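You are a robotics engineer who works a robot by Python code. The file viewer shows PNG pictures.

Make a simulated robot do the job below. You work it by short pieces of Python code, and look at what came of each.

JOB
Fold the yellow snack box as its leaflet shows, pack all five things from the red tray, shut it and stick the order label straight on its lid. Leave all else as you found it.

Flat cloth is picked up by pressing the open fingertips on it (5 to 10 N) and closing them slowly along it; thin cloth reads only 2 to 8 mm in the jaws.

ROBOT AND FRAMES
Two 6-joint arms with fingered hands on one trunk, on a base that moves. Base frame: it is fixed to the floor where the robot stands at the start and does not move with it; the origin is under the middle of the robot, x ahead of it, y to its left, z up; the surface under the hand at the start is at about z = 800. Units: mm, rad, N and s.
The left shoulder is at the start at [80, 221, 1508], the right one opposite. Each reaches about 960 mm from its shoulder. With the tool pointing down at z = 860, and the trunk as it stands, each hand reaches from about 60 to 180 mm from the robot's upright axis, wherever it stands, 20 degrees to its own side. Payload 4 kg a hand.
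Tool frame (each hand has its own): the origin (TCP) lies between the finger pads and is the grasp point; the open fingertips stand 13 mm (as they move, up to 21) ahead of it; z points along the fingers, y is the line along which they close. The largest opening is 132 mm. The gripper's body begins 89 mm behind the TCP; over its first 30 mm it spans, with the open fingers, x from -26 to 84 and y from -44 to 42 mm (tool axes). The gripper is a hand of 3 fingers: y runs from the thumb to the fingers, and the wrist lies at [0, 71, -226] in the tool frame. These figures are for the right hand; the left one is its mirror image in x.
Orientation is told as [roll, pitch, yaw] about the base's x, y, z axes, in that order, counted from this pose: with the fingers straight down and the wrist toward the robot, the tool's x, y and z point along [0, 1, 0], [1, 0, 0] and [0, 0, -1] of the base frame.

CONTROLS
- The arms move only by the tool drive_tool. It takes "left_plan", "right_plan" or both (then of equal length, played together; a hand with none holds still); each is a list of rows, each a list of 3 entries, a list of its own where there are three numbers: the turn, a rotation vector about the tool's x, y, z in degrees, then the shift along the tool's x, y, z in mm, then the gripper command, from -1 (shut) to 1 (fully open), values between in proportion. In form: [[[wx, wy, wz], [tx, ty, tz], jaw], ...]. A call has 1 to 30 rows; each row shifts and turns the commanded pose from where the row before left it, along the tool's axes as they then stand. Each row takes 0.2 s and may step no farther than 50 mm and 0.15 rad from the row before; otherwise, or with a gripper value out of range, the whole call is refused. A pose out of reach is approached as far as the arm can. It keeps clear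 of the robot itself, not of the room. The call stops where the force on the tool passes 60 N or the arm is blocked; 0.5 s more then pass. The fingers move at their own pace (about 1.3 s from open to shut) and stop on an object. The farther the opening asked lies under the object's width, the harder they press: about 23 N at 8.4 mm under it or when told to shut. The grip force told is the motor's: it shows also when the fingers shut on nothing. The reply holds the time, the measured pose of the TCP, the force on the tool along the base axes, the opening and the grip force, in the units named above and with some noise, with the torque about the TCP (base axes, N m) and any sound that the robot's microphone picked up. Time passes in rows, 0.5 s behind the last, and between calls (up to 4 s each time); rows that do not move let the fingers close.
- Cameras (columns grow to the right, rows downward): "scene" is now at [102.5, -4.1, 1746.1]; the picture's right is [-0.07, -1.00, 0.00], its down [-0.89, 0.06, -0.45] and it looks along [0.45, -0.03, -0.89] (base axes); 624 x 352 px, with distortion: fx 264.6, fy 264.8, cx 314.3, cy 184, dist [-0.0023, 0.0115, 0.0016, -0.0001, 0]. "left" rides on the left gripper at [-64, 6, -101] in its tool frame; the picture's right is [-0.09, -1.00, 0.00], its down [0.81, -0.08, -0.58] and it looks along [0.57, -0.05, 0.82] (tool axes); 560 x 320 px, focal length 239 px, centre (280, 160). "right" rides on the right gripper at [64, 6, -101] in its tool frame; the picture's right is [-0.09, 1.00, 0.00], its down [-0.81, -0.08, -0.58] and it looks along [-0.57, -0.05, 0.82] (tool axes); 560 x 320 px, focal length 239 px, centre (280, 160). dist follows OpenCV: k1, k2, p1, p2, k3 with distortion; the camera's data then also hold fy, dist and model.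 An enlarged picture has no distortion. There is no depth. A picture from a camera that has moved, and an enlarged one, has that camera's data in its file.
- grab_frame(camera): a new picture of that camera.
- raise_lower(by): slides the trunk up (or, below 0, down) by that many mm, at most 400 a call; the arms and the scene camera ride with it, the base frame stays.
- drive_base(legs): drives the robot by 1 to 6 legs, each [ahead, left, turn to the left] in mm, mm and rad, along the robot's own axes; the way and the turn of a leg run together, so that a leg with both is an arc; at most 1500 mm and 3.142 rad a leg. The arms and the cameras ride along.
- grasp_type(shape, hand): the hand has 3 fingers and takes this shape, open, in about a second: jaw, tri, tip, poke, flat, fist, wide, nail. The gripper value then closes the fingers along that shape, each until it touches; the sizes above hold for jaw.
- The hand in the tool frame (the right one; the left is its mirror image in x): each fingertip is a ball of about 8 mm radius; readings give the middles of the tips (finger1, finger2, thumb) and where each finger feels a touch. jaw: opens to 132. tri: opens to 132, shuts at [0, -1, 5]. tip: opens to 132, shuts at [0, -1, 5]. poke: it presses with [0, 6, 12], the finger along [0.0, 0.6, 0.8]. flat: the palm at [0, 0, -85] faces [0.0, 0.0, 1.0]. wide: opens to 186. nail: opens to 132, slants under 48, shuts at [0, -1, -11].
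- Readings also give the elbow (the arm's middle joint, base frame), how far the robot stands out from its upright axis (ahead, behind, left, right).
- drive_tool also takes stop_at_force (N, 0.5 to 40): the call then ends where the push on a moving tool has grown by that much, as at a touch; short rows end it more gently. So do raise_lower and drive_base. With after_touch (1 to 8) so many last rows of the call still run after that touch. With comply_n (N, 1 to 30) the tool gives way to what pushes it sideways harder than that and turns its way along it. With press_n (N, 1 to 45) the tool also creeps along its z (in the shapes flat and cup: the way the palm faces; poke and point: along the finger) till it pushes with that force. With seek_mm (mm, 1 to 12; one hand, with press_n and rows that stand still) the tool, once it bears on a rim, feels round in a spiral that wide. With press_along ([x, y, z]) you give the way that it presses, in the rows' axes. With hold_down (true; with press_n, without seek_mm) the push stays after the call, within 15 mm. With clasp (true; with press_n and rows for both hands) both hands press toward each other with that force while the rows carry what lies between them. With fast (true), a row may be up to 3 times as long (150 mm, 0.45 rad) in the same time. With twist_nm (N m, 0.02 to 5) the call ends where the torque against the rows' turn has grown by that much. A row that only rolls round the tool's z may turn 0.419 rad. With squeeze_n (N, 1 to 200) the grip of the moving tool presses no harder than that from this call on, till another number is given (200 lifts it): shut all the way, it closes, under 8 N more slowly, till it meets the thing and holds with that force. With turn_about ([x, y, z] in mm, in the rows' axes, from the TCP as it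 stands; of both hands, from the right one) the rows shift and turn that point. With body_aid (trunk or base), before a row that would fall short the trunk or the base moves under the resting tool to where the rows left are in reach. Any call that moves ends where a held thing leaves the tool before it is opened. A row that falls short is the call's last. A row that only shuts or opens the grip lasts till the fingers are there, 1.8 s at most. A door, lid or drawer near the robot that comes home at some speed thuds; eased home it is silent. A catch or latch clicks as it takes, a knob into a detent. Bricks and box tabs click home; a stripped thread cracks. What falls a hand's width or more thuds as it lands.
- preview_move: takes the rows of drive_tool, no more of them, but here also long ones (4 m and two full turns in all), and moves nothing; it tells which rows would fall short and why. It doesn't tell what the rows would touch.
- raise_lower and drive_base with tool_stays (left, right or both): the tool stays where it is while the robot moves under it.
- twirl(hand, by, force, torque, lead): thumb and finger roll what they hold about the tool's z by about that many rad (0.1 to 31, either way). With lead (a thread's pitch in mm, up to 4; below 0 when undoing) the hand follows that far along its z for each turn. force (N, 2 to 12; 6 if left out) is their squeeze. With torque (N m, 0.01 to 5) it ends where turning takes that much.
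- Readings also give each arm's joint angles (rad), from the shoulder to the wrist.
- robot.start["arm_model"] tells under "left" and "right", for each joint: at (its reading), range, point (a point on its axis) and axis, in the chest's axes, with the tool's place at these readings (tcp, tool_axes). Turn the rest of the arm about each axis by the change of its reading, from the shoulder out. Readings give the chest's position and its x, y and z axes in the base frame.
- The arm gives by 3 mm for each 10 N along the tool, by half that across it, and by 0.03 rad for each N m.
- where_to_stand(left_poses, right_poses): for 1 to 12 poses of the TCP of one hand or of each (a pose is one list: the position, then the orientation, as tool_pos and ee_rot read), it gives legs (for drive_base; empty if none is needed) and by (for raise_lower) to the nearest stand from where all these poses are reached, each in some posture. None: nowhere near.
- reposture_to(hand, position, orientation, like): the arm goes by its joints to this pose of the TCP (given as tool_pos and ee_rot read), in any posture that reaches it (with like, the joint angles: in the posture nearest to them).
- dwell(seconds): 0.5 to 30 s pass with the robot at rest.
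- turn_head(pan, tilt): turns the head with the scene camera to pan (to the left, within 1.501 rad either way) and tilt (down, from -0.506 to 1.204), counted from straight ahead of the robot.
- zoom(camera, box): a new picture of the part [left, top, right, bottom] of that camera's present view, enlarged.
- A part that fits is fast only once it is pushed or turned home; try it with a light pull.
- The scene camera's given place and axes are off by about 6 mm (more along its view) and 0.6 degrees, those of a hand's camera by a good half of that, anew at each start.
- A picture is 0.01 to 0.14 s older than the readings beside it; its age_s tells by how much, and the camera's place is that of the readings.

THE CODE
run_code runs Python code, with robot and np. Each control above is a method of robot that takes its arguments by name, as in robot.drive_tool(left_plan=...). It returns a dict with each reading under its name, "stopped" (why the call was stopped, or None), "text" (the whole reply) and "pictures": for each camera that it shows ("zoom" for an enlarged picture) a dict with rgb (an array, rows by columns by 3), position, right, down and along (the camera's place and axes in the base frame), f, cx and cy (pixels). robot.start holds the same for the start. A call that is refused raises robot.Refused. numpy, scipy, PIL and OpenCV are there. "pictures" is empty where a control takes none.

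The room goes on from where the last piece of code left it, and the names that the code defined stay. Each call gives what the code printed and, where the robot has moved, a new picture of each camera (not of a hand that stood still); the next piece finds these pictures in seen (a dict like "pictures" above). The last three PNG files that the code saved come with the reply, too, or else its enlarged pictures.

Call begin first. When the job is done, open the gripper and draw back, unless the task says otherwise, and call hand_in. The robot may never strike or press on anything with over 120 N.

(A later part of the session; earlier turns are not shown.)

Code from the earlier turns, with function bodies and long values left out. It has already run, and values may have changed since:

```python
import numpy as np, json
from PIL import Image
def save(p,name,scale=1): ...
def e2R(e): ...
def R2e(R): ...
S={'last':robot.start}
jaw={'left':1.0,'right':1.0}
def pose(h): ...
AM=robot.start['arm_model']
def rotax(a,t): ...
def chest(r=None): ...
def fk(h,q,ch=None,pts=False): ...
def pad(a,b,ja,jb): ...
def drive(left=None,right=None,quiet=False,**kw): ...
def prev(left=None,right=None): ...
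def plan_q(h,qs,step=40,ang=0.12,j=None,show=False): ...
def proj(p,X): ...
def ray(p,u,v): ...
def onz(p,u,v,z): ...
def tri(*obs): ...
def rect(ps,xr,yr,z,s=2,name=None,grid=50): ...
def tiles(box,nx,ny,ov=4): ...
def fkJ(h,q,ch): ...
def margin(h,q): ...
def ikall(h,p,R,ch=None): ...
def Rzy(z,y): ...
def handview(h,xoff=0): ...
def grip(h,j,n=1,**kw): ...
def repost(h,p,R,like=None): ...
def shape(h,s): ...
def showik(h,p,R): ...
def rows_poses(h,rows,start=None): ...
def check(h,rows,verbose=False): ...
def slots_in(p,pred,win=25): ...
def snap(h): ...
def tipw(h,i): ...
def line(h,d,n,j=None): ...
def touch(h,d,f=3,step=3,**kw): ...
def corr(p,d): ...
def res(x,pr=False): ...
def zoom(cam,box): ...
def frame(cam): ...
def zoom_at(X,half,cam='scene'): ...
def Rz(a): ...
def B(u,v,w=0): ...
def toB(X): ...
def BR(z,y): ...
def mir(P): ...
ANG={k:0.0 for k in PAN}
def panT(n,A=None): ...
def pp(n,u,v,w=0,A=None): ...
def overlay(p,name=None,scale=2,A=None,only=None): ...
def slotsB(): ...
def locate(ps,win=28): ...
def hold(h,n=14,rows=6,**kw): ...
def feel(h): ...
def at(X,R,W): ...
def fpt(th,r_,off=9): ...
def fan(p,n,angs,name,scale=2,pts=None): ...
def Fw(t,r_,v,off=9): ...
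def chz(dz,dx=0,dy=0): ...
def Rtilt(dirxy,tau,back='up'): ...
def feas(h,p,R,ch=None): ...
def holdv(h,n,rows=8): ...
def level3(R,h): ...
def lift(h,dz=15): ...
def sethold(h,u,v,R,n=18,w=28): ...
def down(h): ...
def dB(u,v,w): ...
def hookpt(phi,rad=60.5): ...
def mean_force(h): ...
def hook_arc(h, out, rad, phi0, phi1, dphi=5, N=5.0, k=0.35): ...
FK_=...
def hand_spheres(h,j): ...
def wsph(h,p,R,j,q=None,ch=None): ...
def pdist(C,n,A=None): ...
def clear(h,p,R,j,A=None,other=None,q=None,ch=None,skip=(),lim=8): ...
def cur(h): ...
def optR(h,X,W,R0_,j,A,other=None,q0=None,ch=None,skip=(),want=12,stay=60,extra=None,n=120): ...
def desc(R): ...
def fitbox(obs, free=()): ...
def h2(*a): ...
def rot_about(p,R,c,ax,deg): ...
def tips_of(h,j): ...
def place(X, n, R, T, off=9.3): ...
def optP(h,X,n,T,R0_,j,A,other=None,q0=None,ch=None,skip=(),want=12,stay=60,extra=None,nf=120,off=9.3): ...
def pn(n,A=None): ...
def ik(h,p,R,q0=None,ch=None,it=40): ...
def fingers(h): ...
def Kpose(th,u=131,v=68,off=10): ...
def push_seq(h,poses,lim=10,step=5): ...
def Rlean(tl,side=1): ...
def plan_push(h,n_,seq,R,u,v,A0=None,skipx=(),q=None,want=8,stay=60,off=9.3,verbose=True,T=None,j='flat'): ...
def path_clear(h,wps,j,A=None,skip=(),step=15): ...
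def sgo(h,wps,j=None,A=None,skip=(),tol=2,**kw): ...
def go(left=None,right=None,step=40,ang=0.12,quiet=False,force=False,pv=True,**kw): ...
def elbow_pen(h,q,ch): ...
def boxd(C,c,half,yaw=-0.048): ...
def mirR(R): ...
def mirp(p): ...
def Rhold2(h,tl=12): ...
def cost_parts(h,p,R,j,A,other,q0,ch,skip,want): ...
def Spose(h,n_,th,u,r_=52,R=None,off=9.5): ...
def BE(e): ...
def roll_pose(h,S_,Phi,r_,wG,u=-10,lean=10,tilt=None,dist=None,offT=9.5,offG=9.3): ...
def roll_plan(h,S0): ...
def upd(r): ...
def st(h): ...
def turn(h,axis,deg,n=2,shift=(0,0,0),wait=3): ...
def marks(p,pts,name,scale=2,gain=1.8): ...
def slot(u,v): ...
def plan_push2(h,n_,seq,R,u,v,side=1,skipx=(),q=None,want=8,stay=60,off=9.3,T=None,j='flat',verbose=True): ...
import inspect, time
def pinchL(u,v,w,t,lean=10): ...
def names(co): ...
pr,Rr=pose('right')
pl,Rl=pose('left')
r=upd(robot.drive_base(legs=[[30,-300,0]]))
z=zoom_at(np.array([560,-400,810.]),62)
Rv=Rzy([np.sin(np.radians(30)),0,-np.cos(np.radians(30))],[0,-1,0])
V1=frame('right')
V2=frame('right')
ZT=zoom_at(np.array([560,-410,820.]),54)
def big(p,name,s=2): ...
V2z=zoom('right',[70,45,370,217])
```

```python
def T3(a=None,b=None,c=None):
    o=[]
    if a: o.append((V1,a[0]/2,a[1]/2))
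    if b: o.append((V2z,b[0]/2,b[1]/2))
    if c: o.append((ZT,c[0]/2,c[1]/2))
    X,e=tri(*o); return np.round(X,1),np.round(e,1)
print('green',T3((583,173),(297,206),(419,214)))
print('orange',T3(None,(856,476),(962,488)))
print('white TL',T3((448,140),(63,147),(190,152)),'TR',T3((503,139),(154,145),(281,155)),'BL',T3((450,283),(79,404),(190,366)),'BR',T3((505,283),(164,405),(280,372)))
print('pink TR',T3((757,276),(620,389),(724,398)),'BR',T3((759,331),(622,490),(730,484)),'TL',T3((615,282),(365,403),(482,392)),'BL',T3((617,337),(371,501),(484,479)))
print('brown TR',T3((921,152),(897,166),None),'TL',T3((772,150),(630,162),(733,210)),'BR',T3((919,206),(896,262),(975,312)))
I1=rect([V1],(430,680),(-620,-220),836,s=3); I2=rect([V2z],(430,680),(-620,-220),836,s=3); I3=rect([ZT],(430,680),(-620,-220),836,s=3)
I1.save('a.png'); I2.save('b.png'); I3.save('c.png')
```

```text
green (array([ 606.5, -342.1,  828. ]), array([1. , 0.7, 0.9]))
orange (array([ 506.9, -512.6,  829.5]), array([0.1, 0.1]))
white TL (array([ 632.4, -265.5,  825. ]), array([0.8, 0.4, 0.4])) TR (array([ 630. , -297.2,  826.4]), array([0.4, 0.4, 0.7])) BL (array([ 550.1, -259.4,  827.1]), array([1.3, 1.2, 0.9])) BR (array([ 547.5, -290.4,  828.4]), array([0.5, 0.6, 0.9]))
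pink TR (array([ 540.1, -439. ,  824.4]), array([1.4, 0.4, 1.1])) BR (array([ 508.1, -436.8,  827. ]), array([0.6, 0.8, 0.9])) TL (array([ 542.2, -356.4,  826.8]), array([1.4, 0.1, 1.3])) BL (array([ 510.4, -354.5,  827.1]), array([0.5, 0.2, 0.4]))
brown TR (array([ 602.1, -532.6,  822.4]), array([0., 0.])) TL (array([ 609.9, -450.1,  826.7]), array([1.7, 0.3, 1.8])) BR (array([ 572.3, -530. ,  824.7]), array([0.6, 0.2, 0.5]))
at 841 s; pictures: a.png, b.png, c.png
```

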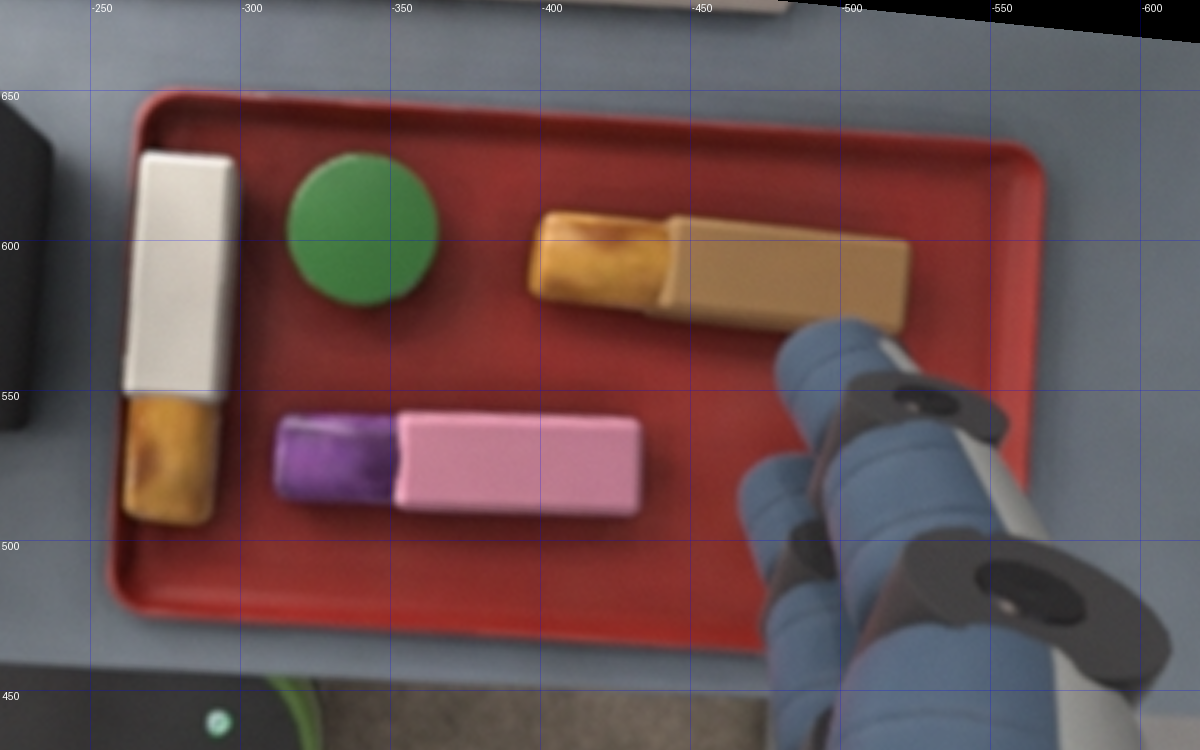

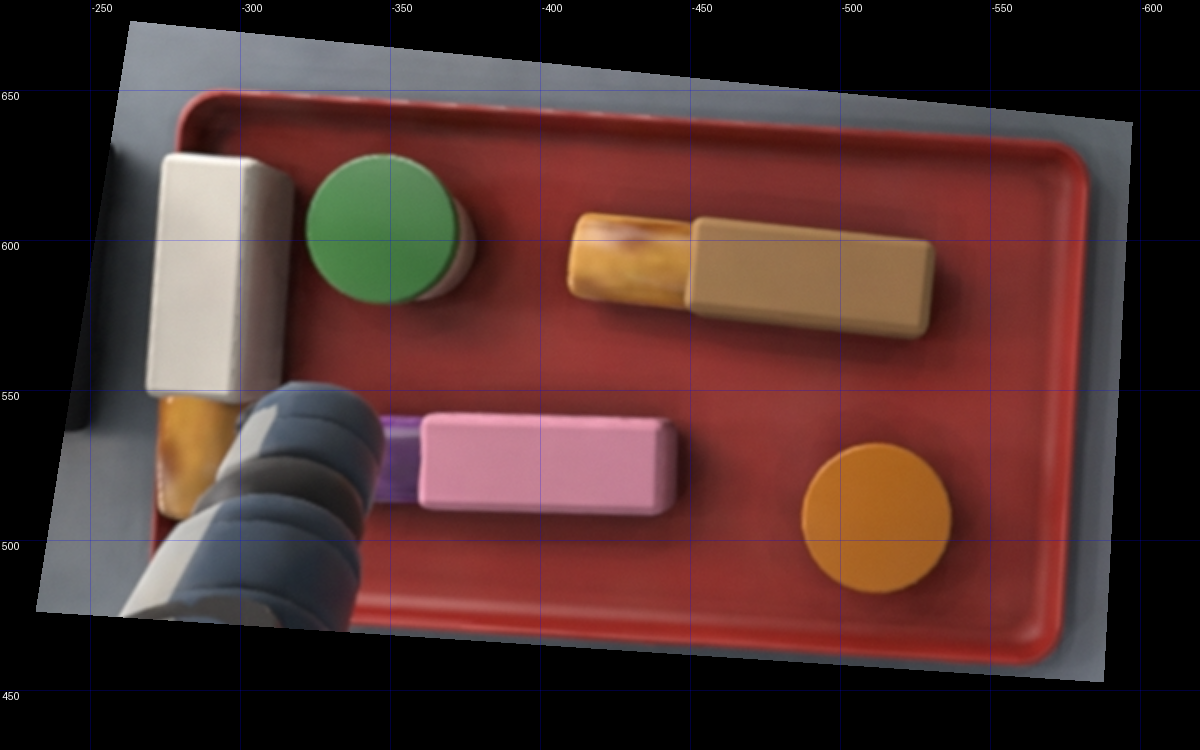

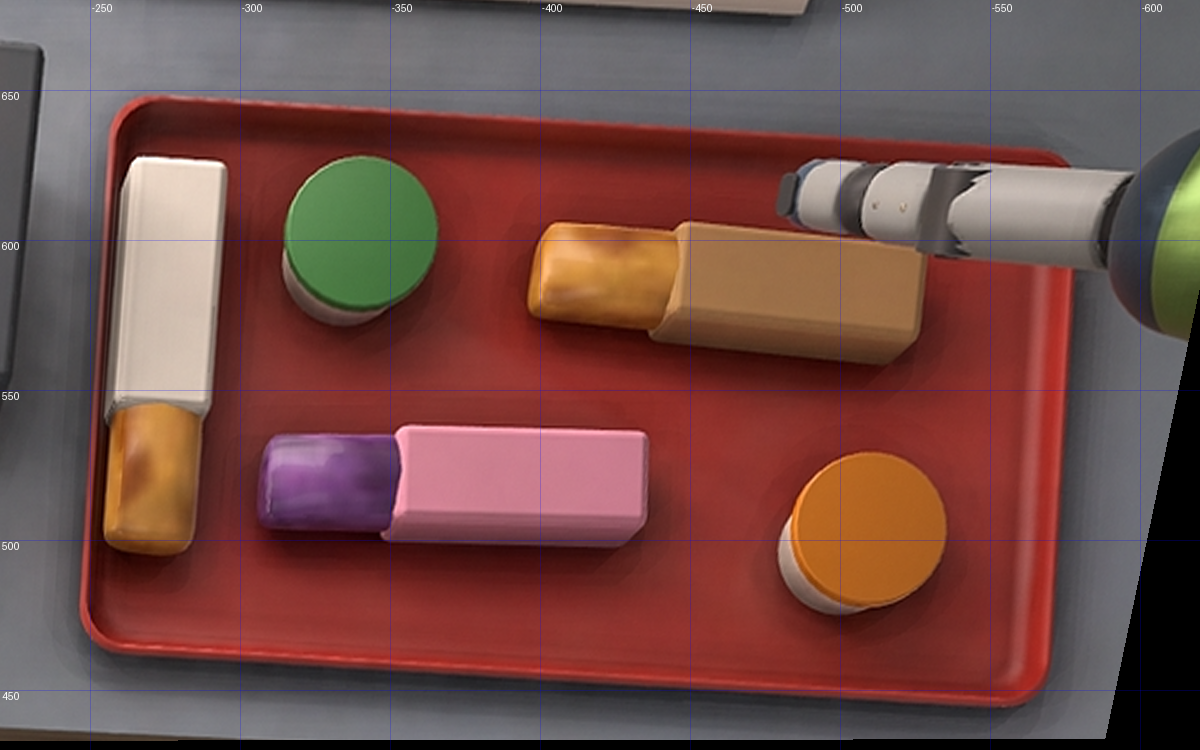

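```python
print(FK_)
ANG.update(lid=-8)
for nm,j in (('turon',38/66-1),('dip',56/66-1),('shut',-1)):
    for w in (18,24):
        out=[]
        for v in (-70,-60,-50,-40,40,50,60,70):
            c=clear('right',B(0,v,w),Rhold2('right',8),j,lim=60)[1]
            out.append((v,min([c[k] for k in c if k[0] in 'IT'],default=None)))
        print(nm,w,out)
for tl in (0,8,16):
    print(tl,[(u,clear('right',B(u,0,20),Rhold2('right',tl),-0.15,lim=10)[1]) for u in (-45,-35,0,20,35,45)])
```

```text
{1: ([(-63, -50), (-70, -16), (-75, 4)], [(60, -48), (70, -15), (74, 5)]), 0: ([(-59, -47), (-47, -15), (-41, 4)], [(57, -46), (52, -12), (41, 4.5)]), -0.6: ([(-52, -43), (-33, -14), (-21, 4)], [(48, -42), (36, -8), (21, 5)]), -1: ([(-43, -40), (-22, -13), (-8.5, 4)], [(39, -39), (25, -7), (8, 5)]), 'flat': ([(-9, -43), (10, -16), (21, 2)], [(29, -39), (27, -4), (24, 16)])}
turon 18 [(-70, (-9.1, 'f1')), (-60, (-10.7, 'f0')), (-50, (-2.9, 'f0')), (-40, (7.1, 'f0')), (40, (3.6, 't0')), (50, (-6.4, 't0')), (60, (-9.3, 't1')), (70, (-7.9, 't1'))]
turon 24 [(-70, (-9.1, 'f1')), (-60, (-10.7, 'f0')), (-50, (-2.9, 'f0')), (-40, (7.1, 'f0')), (40, (3.6, 't0')), (50, (-6.4, 't0')), (60, (-9.3, 't1')), (70, (-7.9, 't1'))]
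dip 18 [(-70, (-7.8, 'f0')), (-60, (-9.5, 'f1')), (-50, (-7.0, 'f0')), (-40, (3.0, 'f0')), (40, (0.5, 't0')), (50, (-9.5, 't0')), (60, (-8.9, 't1')), (70, (-9.1, 't2'))]
dip 24 [(-70, (-6.8, 'f2')), (-60, (-10.0, 'f0')), (-50, (-7.0, 'f0')), (-40, (3.0, 'f0')), (40, (0.5, 't0')), (50, (-9.5, 't0')), (60, (-9.1, 't0')), (70, (-9.1, 't2'))]
shut 18 [(-70, (-11.3, 'f0')), (-60, (-1.3, 'f0')), (-50, (8.7, 'f0')), (-40, (18.7, 'f0')), (40, (14.7, 't0')), (50, (4.7, 't0')), (60, (-5.3, 't0')), (70, (-9.4, 't0'))]
shut 24 [(-70, (-11.3, 'f0')), (-60, (-1.3, 'f0')), (-50, (8.7, 'f0')), (-40, (18.7, 'f0')), (40, (14.7, 't0')), (50, (4.7, 't0')), (60, (-5.3, 't0')), (70, (-8.3, 't0'))]
0 [(-45, {'base': (6.1, 'ftip'), 'F': (7.4, 'f0'), 'table': (9.0, 'ftip')}), (-35, {'base': (6.1, 'ftip'), 'table': (9.0, 'ftip')}), (0, {'base': (6.1, 'ftip'), 'lid': (1.4, 'cam'), 'table': (9.0, 'ftip')}), (20, {'base': (6.1, 'ftip'), 'lid': (-18.2, 'cam'), 'table': (9.0, 'ftip')}), (35, {'base': (6.1, 'ftip'), 'lid': (-3.7, 'cam'), 'table': (9.0, 'ftip')}), (45, {'base': (6.1, 'ftip'), 'K': (9.1, 'f1'), 'lid': (-8.4, 'cam'), 'tuck': (8.8, 'wr'), 'table': (9.0, 'ftip')})]
8 [(-45, {'base': (4.4, 'ftip'), 'F': (1.2, 'f0'), 'table': (7.3, 'ftip')}), (-35, {'base': (4.4, 'ftip'), 'table': (7.3, 'ftip')}), (0, {'base': (4.4, 'ftip'), 'table': (7.3, 'ftip')}), (20, {'base': (4.4, 'ftip'), 'lid': (-1.3, 'cam'), 'table': (7.3, 'ftip')}), (35, {'base': (4.4, 'ftip'), 'lid': (-16.0, 'cam'), 'table': (7.3, 'ftip')}), (45, {'base': (4.4, 'ftip'), 'K': (8.7, 'ftip'), 'lid': (-10.8, 'cam'), 'table': (7.3, 'ftip')})]
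16 [(-45, {'base': (2.9, 'ftip'), 'F': (-6.5, 'f0'), 'table': (5.8, 'ftip')}), (-35, {'base': (2.9, 'ftip'), 'F': (2.0, 'f0'), 'table': (5.8, 'ftip')}), (0, {'base': (2.9, 'ftip'), 'table': (5.8, 'ftip')}), (20, {'base': (2.9, 'ftip'), 'table': (5.8, 'ftip')}), (35, {'base': (2.9, 'ftip'), 'lid': (1.4, 'cam'), 'table': (5.8, 'ftip')}), (45, {'base': (2.9, 'ftip'), 'K': (8.5, 'ftip'), 'lid': (-8.4, 'cam'), 'table': (5.8, 'ftip')})]
at 841 s; pictures: none, as the robot has not moved
```

```python
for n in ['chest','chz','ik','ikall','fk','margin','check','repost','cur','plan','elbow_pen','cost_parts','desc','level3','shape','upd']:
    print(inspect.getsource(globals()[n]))
print(AM['right'] if 'right' in AM else AM)
pl,Rl=pose('left'); go(left=[(np.array([400,330,1010.]),Rl)],quiet=True)
ZB=zoom_at(B(60,0,110),84); big(ZB,'a.png')
```

```text
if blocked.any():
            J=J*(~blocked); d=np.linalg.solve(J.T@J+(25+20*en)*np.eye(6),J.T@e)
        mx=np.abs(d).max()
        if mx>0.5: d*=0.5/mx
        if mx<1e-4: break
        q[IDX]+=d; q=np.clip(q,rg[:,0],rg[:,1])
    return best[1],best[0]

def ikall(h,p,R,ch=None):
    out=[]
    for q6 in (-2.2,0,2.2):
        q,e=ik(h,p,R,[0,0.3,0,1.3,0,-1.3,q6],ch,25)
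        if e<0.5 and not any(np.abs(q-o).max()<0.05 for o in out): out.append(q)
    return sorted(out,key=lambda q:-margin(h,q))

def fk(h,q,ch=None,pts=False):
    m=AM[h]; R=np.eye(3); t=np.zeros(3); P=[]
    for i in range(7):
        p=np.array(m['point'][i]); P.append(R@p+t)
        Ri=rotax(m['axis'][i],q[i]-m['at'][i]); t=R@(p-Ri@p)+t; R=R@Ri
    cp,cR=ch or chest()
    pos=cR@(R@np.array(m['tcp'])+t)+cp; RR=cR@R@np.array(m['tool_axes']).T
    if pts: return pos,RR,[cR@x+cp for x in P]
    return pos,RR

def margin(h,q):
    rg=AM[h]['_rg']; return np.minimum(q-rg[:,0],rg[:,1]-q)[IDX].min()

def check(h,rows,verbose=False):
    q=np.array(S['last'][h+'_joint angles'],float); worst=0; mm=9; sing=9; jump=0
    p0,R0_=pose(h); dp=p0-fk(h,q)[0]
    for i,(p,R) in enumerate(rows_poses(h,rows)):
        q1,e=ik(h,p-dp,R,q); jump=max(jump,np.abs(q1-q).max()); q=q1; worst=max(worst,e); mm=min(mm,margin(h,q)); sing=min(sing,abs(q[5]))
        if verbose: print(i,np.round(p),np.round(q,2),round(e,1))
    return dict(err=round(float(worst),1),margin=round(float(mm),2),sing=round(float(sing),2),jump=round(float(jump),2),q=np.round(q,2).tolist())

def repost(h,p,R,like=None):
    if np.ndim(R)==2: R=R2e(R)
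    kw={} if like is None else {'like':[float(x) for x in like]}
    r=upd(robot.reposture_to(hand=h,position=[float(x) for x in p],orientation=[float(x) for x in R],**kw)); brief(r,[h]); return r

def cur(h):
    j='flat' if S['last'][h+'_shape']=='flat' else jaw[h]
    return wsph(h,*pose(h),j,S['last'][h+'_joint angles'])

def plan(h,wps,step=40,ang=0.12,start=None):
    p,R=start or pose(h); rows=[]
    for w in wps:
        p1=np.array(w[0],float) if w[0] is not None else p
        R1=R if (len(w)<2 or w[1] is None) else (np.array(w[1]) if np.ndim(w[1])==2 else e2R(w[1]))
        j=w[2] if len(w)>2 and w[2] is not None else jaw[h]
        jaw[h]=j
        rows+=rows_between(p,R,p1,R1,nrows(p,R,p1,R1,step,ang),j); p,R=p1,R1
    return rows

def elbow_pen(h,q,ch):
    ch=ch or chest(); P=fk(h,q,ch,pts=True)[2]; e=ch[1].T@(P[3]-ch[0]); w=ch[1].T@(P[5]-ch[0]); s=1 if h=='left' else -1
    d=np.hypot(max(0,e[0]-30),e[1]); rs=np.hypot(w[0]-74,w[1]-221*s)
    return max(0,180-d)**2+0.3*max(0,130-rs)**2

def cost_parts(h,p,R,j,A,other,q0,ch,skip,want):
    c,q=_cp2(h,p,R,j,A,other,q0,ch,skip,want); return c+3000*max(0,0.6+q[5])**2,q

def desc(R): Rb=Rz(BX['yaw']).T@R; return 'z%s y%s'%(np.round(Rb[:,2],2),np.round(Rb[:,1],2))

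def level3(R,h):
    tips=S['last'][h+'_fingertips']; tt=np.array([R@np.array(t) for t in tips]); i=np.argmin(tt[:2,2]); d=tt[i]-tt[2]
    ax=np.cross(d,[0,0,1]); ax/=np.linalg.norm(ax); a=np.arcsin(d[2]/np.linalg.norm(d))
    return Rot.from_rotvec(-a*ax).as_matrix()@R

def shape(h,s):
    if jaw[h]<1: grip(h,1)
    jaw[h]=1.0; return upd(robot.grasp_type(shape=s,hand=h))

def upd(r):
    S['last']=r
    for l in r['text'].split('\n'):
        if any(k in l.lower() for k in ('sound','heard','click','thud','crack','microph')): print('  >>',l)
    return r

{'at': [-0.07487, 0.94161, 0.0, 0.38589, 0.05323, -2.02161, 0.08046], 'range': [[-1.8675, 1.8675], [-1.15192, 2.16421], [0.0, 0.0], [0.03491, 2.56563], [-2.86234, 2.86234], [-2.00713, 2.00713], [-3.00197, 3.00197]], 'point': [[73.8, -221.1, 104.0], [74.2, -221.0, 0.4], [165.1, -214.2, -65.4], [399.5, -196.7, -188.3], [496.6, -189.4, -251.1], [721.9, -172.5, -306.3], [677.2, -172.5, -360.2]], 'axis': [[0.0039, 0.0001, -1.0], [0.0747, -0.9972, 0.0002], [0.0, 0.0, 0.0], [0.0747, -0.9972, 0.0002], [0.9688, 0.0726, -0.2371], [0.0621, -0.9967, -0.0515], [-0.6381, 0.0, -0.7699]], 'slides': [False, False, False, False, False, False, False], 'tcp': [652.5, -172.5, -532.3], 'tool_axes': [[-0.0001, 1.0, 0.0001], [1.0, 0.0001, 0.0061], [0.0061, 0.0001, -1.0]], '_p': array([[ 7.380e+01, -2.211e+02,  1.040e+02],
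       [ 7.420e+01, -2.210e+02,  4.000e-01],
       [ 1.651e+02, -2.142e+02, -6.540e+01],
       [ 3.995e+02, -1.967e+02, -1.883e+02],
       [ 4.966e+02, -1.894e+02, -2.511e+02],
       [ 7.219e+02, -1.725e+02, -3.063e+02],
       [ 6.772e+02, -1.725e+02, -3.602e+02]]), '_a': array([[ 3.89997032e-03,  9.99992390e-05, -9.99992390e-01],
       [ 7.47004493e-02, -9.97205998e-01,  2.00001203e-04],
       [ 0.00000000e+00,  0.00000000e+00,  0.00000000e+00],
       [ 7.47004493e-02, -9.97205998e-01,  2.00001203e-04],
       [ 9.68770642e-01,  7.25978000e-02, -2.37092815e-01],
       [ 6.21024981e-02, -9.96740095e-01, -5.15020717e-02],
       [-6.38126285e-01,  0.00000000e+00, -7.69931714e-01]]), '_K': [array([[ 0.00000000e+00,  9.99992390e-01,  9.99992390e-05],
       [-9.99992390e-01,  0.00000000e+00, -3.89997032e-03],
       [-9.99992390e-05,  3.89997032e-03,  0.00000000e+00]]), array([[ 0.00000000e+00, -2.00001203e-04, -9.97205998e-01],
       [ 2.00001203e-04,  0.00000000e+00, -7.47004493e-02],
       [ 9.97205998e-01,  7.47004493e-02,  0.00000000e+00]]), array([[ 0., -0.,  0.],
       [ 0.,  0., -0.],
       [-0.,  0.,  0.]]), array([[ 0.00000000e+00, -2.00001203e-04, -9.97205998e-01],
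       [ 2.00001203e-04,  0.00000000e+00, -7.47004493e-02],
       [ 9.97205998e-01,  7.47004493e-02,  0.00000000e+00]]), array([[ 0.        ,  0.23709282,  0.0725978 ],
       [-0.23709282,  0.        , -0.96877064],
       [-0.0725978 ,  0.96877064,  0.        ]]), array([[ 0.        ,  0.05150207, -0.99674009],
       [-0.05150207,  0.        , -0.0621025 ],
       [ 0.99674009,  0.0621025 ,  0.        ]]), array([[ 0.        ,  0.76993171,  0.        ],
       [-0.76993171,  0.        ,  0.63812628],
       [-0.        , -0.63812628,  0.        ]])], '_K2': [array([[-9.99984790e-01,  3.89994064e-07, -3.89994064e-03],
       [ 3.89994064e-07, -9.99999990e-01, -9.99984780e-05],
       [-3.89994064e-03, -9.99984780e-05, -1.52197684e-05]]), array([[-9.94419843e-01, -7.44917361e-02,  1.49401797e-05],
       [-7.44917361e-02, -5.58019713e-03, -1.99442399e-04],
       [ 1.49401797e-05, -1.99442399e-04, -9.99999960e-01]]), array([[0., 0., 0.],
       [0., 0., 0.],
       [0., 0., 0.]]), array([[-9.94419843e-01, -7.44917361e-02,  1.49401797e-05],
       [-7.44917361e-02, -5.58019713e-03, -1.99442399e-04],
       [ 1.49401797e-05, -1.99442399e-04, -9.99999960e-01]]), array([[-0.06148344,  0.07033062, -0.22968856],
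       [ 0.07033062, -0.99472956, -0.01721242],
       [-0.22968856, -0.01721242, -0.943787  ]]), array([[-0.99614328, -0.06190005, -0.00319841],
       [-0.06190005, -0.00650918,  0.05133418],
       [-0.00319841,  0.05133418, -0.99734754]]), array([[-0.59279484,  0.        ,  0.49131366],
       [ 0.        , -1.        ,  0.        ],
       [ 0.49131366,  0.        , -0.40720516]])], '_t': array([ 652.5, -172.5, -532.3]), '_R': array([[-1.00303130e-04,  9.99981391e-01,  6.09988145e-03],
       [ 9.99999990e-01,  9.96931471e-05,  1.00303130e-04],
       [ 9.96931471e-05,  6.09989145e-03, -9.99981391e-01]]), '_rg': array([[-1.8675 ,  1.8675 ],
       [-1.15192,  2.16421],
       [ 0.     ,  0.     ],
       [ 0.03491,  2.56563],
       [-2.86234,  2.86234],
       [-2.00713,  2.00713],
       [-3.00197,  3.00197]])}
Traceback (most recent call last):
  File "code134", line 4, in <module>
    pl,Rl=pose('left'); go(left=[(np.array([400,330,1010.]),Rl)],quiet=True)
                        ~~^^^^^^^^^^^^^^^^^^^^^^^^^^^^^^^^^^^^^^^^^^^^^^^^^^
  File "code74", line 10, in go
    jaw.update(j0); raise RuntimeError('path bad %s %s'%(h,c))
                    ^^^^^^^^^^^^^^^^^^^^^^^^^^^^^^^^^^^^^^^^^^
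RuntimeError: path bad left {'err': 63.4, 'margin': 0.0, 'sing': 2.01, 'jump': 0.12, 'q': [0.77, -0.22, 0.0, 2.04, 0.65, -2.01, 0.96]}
at 841 s; pictures: none, as the robot has not moved
```

```python
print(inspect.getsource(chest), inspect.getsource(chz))
def chat(x,y,z):
    cp,cR=chest(); return np.array([x+3,y+3,z],float),cR
def evalseq(h,poses,ch,q0=None,verbose=False,As=None,js=None,other=None,skip=()):
    best=None
    starts=[np.array(q0)] if q0 is not None else ikall(h,*poses[0][:2],ch)
    for q in starts:
        mm=9;sg=-9;ee=0;ep=0;qs=[];cl={}
        for k,P_ in enumerate(poses):
            q,e=ik(h,P_[0],P_[1],q,ch); mm=min(mm,margin(h,q)); sg=max(sg,q[5]); ee=max(ee,e); ep=max(ep,elbow_pen(h,q,ch)); qs.append(q)
            if As is not None:
                for kk,vv in clear(h,P_[0],P_[1],js[k] if np.ndim(js) else js,As[k],other,q,ch,skip)[1].items():
                    if kk not in cl or vv[0]<cl[kk][0]: cl[kk]=vv
        sc=min(mm,-sg-0.35)-ee/10-ep/2000
        if best is None or sc>best[0]: best=(round(float(sc),2),round(float(mm),2),round(float(sg),2),round(float(ee),1),round(float(ep)),np.round(qs[0],2),np.round(qs[-1],2),cl)
    return best
def tuck_pose(a,tau,sg,v=-80,d=36,A0=None):
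    A=dict(A0 or ANG); A['tuck']=a; Rt,_=panT('tuck',A); e1,e2,e3=Rt.T
    z=e2*np.cos(np.radians(tau))-e1*np.sin(np.radians(tau)); R=Rzy(z,sg*e3)
    return at(pp('tuck',291+d,v,0,A),R,[0,0,4.3]),R,A
for (bx,by) in ((61,-71),(130,-71),(130,60),(130,170),(170,120)):
  for tau in (0,25):
    for sg in (1,-1):
        P_=[tuck_pose(a,tau,sg) for a in (0,20,40,60,80,102)]
        b=evalseq('right',P_,chat(bx,by,1550),As=[p[2] for p in P_],js=-1,skip=[('tuck',['ftip','ttip','f2','t2'])])
        print(bx,by,tau,sg,b)
```

```text
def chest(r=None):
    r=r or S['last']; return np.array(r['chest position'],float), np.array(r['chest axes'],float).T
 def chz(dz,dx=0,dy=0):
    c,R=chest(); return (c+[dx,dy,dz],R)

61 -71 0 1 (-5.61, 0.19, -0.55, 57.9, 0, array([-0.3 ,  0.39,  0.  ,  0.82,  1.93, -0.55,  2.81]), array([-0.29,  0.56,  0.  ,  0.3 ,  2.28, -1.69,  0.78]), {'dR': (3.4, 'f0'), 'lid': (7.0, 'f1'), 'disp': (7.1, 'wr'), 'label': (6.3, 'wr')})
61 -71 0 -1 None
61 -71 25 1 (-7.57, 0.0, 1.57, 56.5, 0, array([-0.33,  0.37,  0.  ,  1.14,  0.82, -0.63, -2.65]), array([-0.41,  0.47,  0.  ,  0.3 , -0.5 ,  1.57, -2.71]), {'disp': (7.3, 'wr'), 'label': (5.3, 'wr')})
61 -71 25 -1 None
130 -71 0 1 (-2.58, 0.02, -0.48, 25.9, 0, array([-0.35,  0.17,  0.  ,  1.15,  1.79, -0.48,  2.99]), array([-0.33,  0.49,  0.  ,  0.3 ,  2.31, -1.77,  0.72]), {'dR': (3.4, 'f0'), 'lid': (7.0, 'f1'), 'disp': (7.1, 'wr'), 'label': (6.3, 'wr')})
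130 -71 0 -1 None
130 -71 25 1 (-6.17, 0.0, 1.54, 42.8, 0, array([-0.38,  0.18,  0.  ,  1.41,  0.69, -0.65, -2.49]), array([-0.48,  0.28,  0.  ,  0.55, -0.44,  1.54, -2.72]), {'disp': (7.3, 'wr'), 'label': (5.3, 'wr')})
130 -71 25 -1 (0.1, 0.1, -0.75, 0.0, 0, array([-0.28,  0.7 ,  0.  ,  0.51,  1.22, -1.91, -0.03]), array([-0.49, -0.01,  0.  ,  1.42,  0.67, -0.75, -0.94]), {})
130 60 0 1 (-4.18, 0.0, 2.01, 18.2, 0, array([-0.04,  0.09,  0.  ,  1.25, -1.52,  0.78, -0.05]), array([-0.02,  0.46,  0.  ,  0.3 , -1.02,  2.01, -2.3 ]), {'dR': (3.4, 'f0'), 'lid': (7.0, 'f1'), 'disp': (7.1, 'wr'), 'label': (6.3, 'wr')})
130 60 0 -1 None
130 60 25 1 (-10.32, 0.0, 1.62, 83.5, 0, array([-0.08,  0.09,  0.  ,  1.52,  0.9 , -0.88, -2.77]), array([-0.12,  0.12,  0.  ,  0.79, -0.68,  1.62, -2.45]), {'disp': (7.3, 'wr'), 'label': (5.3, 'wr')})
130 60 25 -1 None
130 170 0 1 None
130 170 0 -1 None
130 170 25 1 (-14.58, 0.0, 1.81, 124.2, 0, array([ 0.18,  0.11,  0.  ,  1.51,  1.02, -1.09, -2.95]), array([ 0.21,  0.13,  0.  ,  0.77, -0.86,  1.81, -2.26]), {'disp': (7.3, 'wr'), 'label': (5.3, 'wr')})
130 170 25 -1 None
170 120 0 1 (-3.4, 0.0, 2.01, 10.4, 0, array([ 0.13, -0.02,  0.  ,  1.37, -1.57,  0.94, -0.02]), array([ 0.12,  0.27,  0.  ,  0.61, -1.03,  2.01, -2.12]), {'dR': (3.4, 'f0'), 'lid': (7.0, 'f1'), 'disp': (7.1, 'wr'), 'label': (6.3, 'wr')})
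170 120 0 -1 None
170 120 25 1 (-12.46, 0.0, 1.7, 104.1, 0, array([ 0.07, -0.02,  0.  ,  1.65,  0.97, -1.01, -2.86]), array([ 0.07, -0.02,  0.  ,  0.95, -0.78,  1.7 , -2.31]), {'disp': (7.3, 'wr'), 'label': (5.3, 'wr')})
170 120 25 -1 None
at 841 s; pictures: none, as the robot has not moved
```

```python
def tuck_pose(a,tau,sg,dl=0,v=-65,d=42,A0=None):
    A=dict(A0 or ANG); A['tuck']=a; Rt,_=panT('tuck',A); e1,e2,e3=Rt.T
    z=e2*np.cos(np.radians(tau))-e1*np.sin(np.radians(tau)); R=rotax(np.cross(e1,e3),np.radians(dl))@Rzy(z,sg*e3)
    return at(pp('tuck',291+d,v,0,A),R,[0,0,4.3]),R,A
SEQ=((0,5),(15,15),(35,10),(55,0),(80,-10),(102,-15))
for (bx,by,bz) in ((61,-71,1585),(61,100,1585),(130,100,1585),(61,100,1500),(130,100,1500),(130,200,1585)):
  for tau in (45,70,90):
    for sg in (1,-1):
        P_=[tuck_pose(a,tau,sg,dl) for a,dl in SEQ]
        b=evalseq('right',P_,chat(bx,by,bz),As=[p[2] for p in P_],js=-1,skip=[('tuck',['ftip','ttip','f2','t2'])])
        if b and b[0]>-0.5: print(bx,by,bz,tau,sg,b)
```

```text
61 -71 1585 70 1 (0.17, 0.27, -0.59, 0.7, 0, array([-0.56,  0.6 ,  0.  ,  1.02, -0.13, -0.97, -2.34]), array([-0.88,  0.48,  0.  ,  0.3 , -2.56, -1.38, -0.35]), {'tuck': (6.7, 't1')})
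61 100 1585 70 1 (-0.1, 0.02, -0.25, 0.0, 0, array([-0.27,  0.38,  0.  ,  1.38,  0.07, -1.1 , -2.67]), array([-0.52, -0.01,  0.  ,  1.03, -2.84, -1.04, -0.19]), {'tuck': (6.7, 't1')})
61 100 1585 90 1 (0.35, 0.35, -0.71, 0.0, 0, array([-0.41,  0.48,  0.  ,  1.27, -0.27, -1.22, -2.65]), array([-0.73,  0.11,  0.  ,  0.9 , -2.4 , -1.26, -0.69]), {'tuck': (6.5, 't1')})
130 100 1585 70 1 (0.01, 0.15, -0.36, 0.0, 0, array([-0.31,  0.2 ,  0.  ,  1.63,  0.04, -1.17, -2.63]), array([-0.66, -0.16,  0.  ,  1.19, -2.71, -1.08, -0.31]), {'tuck': (6.7, 't1')})
130 100 1585 90 1 (0.38, 0.38, -0.84, 0.0, 0, array([-0.46,  0.3 ,  0.  ,  1.54, -0.29, -1.33, -2.62]), array([-0.89, -0.04,  0.  ,  1.07, -2.29, -1.33, -0.8 ]), {'tuck': (6.5, 't1')})
61 100 1500 70 1 (-0.0, 0.09, -0.35, 0.0, 0, array([-0.27,  0.42,  0.  ,  1.56,  0.07, -1.33, -2.66]), array([-0.52, -0.14,  0.  ,  1.45, -2.77, -0.77, -0.31]), {'tuck': (6.7, 't1')})
61 100 1500 90 1 (0.29, 0.29, -0.78, 0.0, 0, array([-0.41,  0.52,  0.  ,  1.45, -0.25, -1.44, -2.71]), array([-0.73, -0.03,  0.  ,  1.35, -2.3 , -1.04, -0.93]), {'tuck': (6.5, 't1')})
130 100 1500 70 1 (0.09, 0.24, -0.44, 0.0, 0, array([-0.31,  0.26,  0.  ,  1.81,  0.04, -1.41, -2.61]), array([-0.66, -0.28,  0.  ,  1.58, -2.62, -0.84, -0.46]), {'tuck': (6.7, 't1')})
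130 100 1500 90 1 (0.32, 0.32, -0.9, 0.0, 0, array([-0.46,  0.36,  0.  ,  1.7 , -0.28, -1.55, -2.69]), array([-0.89, -0.16,  0.  ,  1.48, -2.21, -1.15, -1.04]), {'tuck': (6.5, 't1')})
130 200 1585 90 1 (0.18, 0.18, -0.57, 0.0, 0, array([-0.26,  0.2 ,  0.  ,  1.67, -0.18, -1.32, -2.82]), array([-0.61, -0.22,  0.  ,  1.25, -2.49, -1.17, -0.62]), {'tuck': (6.5, 't1')})
at 841 s; pictures: none, as the robot has not moved
```

```python
r=upd(robot.drive_base(legs=[[40,175,0]])); print(r['stopped'],r['robot x, y, heading'],pose('left')[0],pose('right')[0])
r=upd(robot.raise_lower(by=30)); print(r['chest position'])
ZB=zoom_at(B(60,0,120),92); big(ZB,'a.png'); overlay(ZB,'b.png')
```

```text
None [101.7, 103.8, 0.006] [ 497.8  357.9 1008. ] [ 578.8 -322.8  988.7]
[102.2, 105.0, 1557.9]
at 845 s; pictures: scene, right, left, a.png, b.png
```

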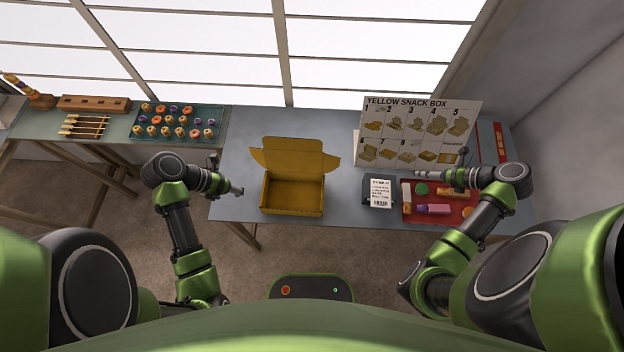

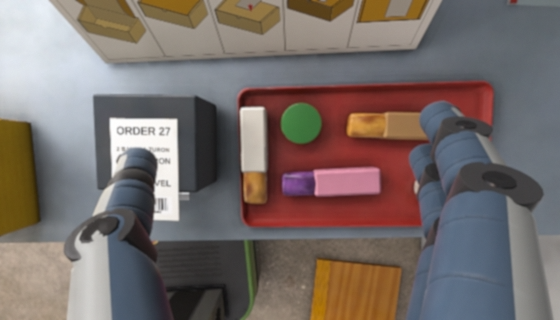

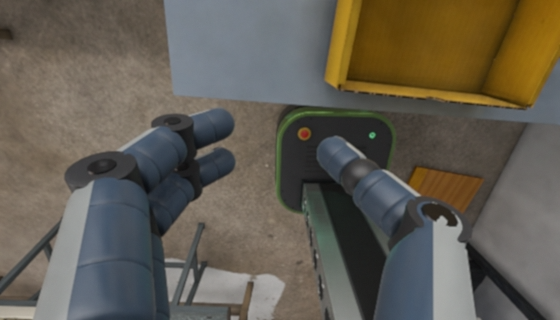

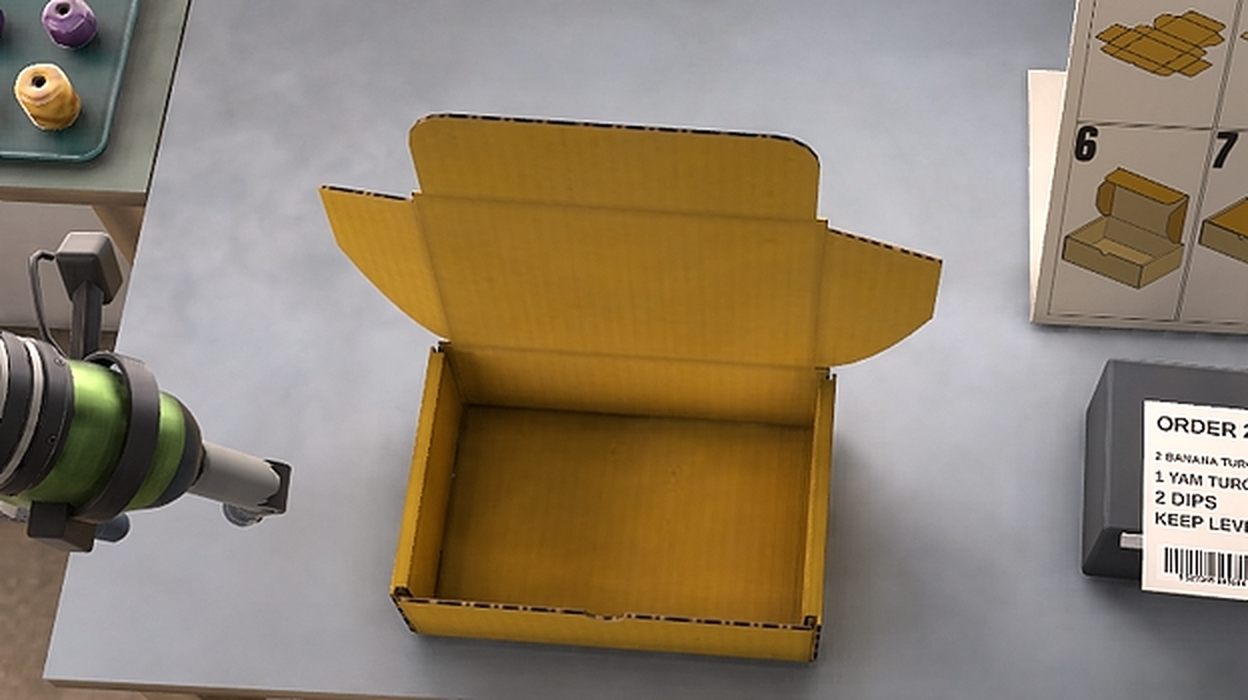

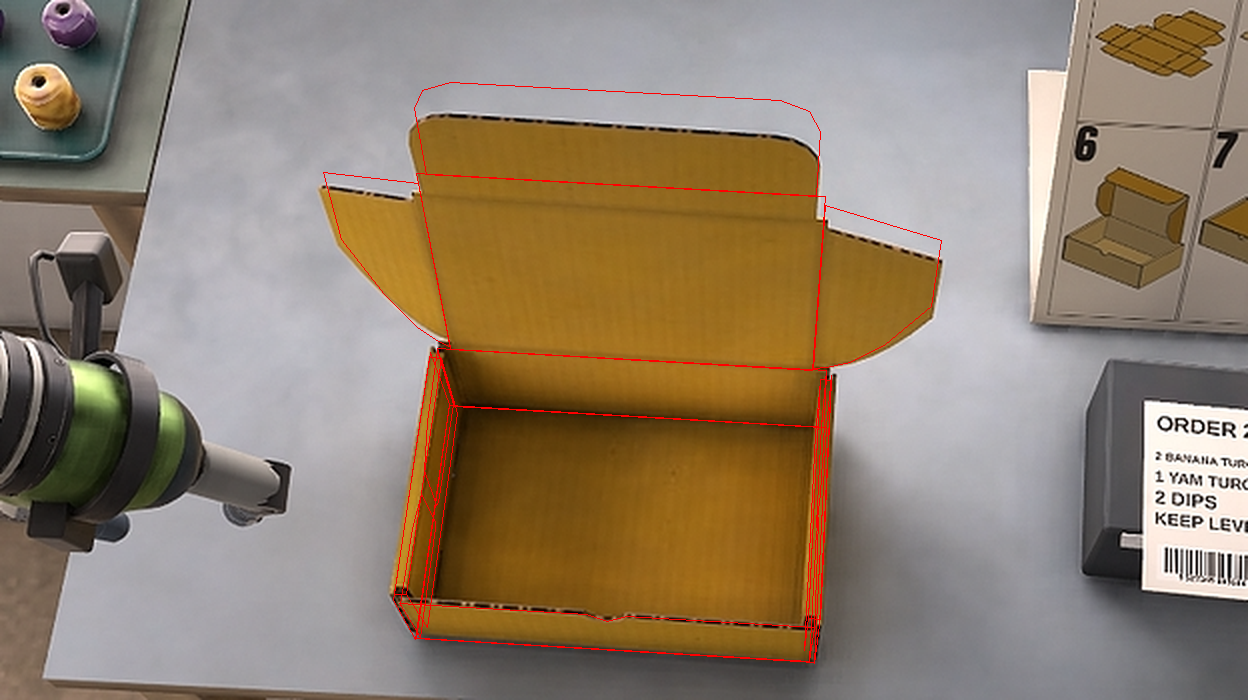

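```python
obs=[(ZB,'F',(-145,113),h2(398,598)),(ZB,'F',(-145,-113),h2(817,627)),(ZB,'base',(-74.5,113),h2(417,633)),(ZB,'base',(-74.5,-113),h2(813,661)),
(ZB,'K',(145,113),h2(439,345)),(ZB,'K',(145,-113),h2(830,370)),(ZB,'lid',(291,105),h2(412,195)),(ZB,'lid',(291,-105),h2(828,221)),
(ZB,'dL',(263,167),h2(320,187)),(ZB,'dR',(263,-167),h2(942,261)),(ZB,'dR',(209,-167),h2(934,317)),(ZB,'dL',(209,167),h2(338,246)),(ZB,'tuck',(356,80),h2(445,115)),(ZB,'tuck',(356,-80),h2(780,137))]
fitbox(obs,('lid','K','F','dL','dR','tuck')); overlay(ZB,'a.png')
grip('left',-0.3,2)
sgo('left',[(B(-20,42,150),Rhold2('left'))],quiet=True)
sethold('left',-20,42,Rhold2('left'),n=20)
```

```text
box [577.4 169.6] -0.067 {'lid': np.float64(-1.7), 'K': np.float64(86.7), 'F': np.float64(88.4), 'dL': np.float64(-20.1), 'dR': np.float64(0.4), 'tuck': np.float64(-0.5)} err [1.  1.9 2.7 2.2 0.2 1.  1.1 0.7 0.5 0.7 0.6 0.4 0.4 0.4]
t 853.3 stopped None
  left [563.6, 210.7, 820.2] [-0.2, -0.053, 1.492] F [-4.6, 1.6, 24.2] w 43.4 gf 0.0
['left_touch: [-, -, [4.9, -33.1, 14.7]]']
at 853 s; pictures: scene, left, a.png
```

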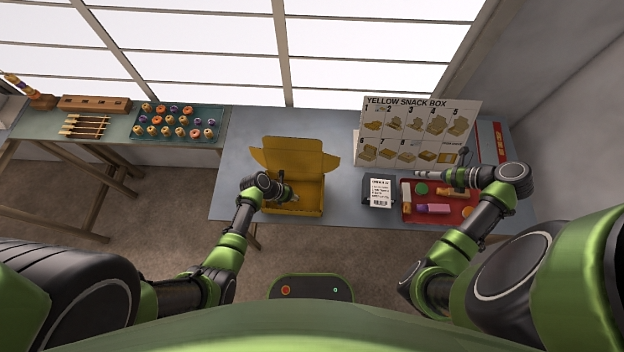

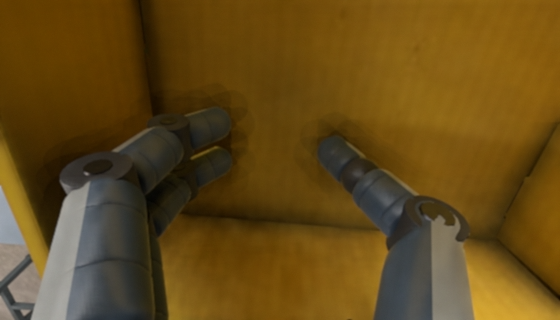

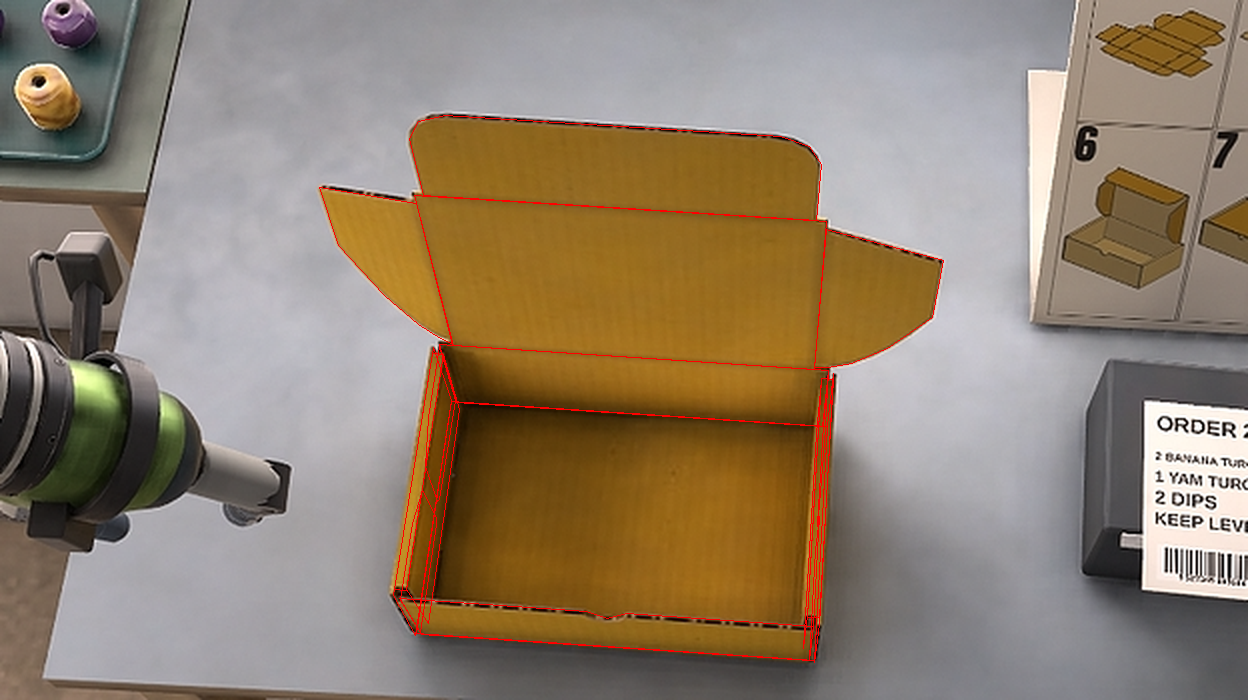

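```python
turn('left',dB(-1,0,0),2.0); holdv('left',20); print(feel('left'))
SEQ=((0,5),(15,15),(35,10),(55,0),(80,-10),(100,-15))
P_=[tuck_pose(a,90,1,dl,v=-55) for a,dl in SEQ]
print(evalseq('right',P_,chest(),As=[p[2] for p in P_],js=-1,other=cur('left'),skip=[('tuck',['ftip','ttip','f2','t2'])]))
p,R,_=tuck_pose(0,90,1,3,v=-55,d=105)
pr,Rr=pose('right')
wp=[(np.array([580,-200,1100.]),Rzy([0.2,0,-1],[-0.6,-0.8,0]),-0.4),(p+np.array([0,0,10]),R,-0.4),(p,R,-0.4)]
print(path_clear('right',wp,-0.4))
sgo('right',wp,j=-0.4)
save(zoom_at(B(60,0,160),70),'a.png')
```

```text
t 856.2 stopped None
  left [563.0, 210.3, 818.7] [-0.201, -0.035, 1.494] F [-3.3, 4.0, 19.3] w 46.3 gf 0.0
['left_touch: [-, [16.0, 30.6, 14.4], [5.3, -35.4, 14.1]]']
(0.41, 0.41, -0.85, 0.0, 0, array([-0.5 ,  0.29,  0.  ,  1.62, -0.37, -1.31, -2.59]), array([-0.87,  0.01,  0.  ,  1.05, -2.35, -1.37, -0.8 ]), {'tuck': (6.5, 't1')})
{'ik': (-165.4, '')}
Traceback (most recent call last):
  File "code139", line 9, in <module>
    sgo('right',wp,j=-0.4)
    ~~~^^^^^^^^^^^^^^^^^^^
  File "code67", line 13, in sgo
    if w and min(v[0] for v in w.values())<tol: raise RuntimeError('not clear %s'%w)
                                                ^^^^^^^^^^^^^^^^^^^^^^^^^^^^^^^^^^^^
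RuntimeError: not clear {'ik': (-165.4, '')}
at 856 s; pictures: scene
```

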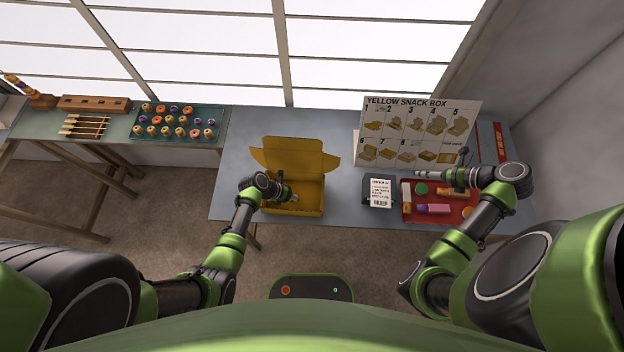

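```python
print(S['last']['right_joint angles'])
pr,Rr=pose('right')
go(right=[(np.array([600,-250,1110.]),Rzy([0.35,0,-1],[0,-1,0]),-0.4)],quiet=True)
tgt=np.array([600,-180,1140.]); qs=ikall('right',tgt,R); print(np.round(qs,2))
ql=[q for q in qs if q[6]<0][0]
repost('right',tgt,R,like=ql); print(S['last']['right_joint angles'], feel('left'), S['last'].get('left_still pressing with'))
wp=[(p+np.array([0,0,10]),R,-0.4),(p,R,-0.4)]
sgo('right',wp,j=-0.4)
save(zoom_at(B(60,0,160),70),'a.png')
```

```text
[0.78, 0.038, 0.0, 1.731, 0.873, -1.88, 0.834]
Traceback (most recent call last):
  File "code140", line 3, in <module>
    go(right=[(np.array([600,-250,1110.]),Rzy([0.35,0,-1],[0,-1,0]),-0.4)],quiet=True)
    ~~^^^^^^^^^^^^^^^^^^^^^^^^^^^^^^^^^^^^^^^^^^^^^^^^^^^^^^^^^^^^^^^^^^^^^^^^^^^^^^^^
  File "code74", line 10, in go
    jaw.update(j0); raise RuntimeError('path bad %s %s'%(h,c))
                    ^^^^^^^^^^^^^^^^^^^^^^^^^^^^^^^^^^^^^^^^^^
RuntimeError: path bad right {'err': 7.5, 'margin': 0.0, 'sing': 1.93, 'jump': 0.17, 'q': [0.53, 0.11, 0.0, 1.96, 0.86, -2.01, 1.33]}
at 856 s; pictures: none, as the robot has not moved
```

```python
for tgt in ([600,-180,1140.],[640,-100,1130.],[650,-30,1130.],[660,20,1130.],p):
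    print(tgt,np.round(ikall('right',np.array(tgt),R),2).tolist())
pr,Rr=pose('right')
for tgt in ([640,-200,1080.],[640,-150,1100.],[620,-120,1100.]):
    print(tgt,np.round(ikall('right',np.array(tgt),Rr),2).tolist())
```

```text
[600, -180, 1140.0] []
[640, -100, 1130.0] []
[650, -30, 1130.0] [[-0.22, 0.21, 0.0, 1.95, -0.17, -1.52, -2.9]]
[660, 20, 1130.0] [[-0.32, 0.26, 0.0, 1.87, -0.24, -1.51, -2.81]]
[ 673.74245562  107.97653635 1125.75075188] [[-0.48, 0.37, 0.0, 1.69, -0.33, -1.49, -2.66]]
[640, -200, 1080.0] [[0.42, 0.03, 0.0, 1.91, -2.29, 1.73, -1.94], [0.42, 0.03, 0.0, 1.91, 0.85, -1.73, 1.2]]
[640, -150, 1100.0] [[0.29, 0.0, 0.0, 2.01, -2.32, 1.69, -1.82], [0.29, 0.0, 0.0, 2.01, 0.82, -1.69, 1.33]]
[620, -120, 1100.0] [[0.23, -0.07, 0.0, 2.08, -2.34, 1.65, -1.77], [0.23, -0.07, 0.0, 2.08, 0.8, -1.65, 1.37]]
at 856 s; pictures: none, as the robot has not moved
```

```python
def qpath(h,qs,n=14,j=None,A=None):
    q0=np.array(S['last'][h+'_joint angles'],float); dp=pose(h)[0]-fk(h,q0)[0]; oth=cur('right' if h=='left' else 'left'); W=[]; worst={}
    for q1 in qs:
        q1=np.array(q1,float); m=max(2,int(np.abs(q1-q0).max()/0.2)+1)
        for t in np.linspace(0,1,m+1)[1:]:
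            q=q0+(q1-q0)*t; p_,R_=fk(h,q); W.append((p_+dp,R_))
            for k,v in clear(h,p_+dp,R_,jaw[h] if j is None else j,A,oth,q,lim=40)[1].items():
                if k not in worst or v[0]<worst[k][0]: worst[k]=v
        q0=q1
    return W,worst
go(right=[(np.array([640,-150,1100.]),Rr,-0.4)],quiet=True)
W,wo=qpath('right',[[0.2,0.15,0,2.1,0.3,-1.3,-0.8],[-0.22,0.21,0,1.95,-0.17,-1.52,-2.9]]); print(wo); print(np.round([w[0] for w in W]).tolist())
```

```text
{}
[[667.0, -162.0, 1119.0], [691.0, -168.0, 1141.0], [712.0, -171.0, 1166.0], [730.0, -171.0, 1191.0], [745.0, -168.0, 1217.0], [756.0, -162.0, 1242.0], [764.0, -154.0, 1265.0], [769.0, -145.0, 1285.0], [772.0, -134.0, 1302.0], [773.0, -123.0, 1315.0], [773.0, -113.0, 1324.0], [768.0, -85.0, 1304.0], [760.0, -60.0, 1282.0], [749.0, -40.0, 1259.0], [737.0, -24.0, 1236.0], [724.0, -12.0, 1213.0], [709.0, -6.0, 1191.0], [695.0, -3.0, 1172.0], [682.0, -5.0, 1156.0], [670.0, -10.0, 1143.0], [661.0, -18.0, 1134.0], [653.0, -26.0, 1129.0]]
at 858 s; pictures: scene, right
```

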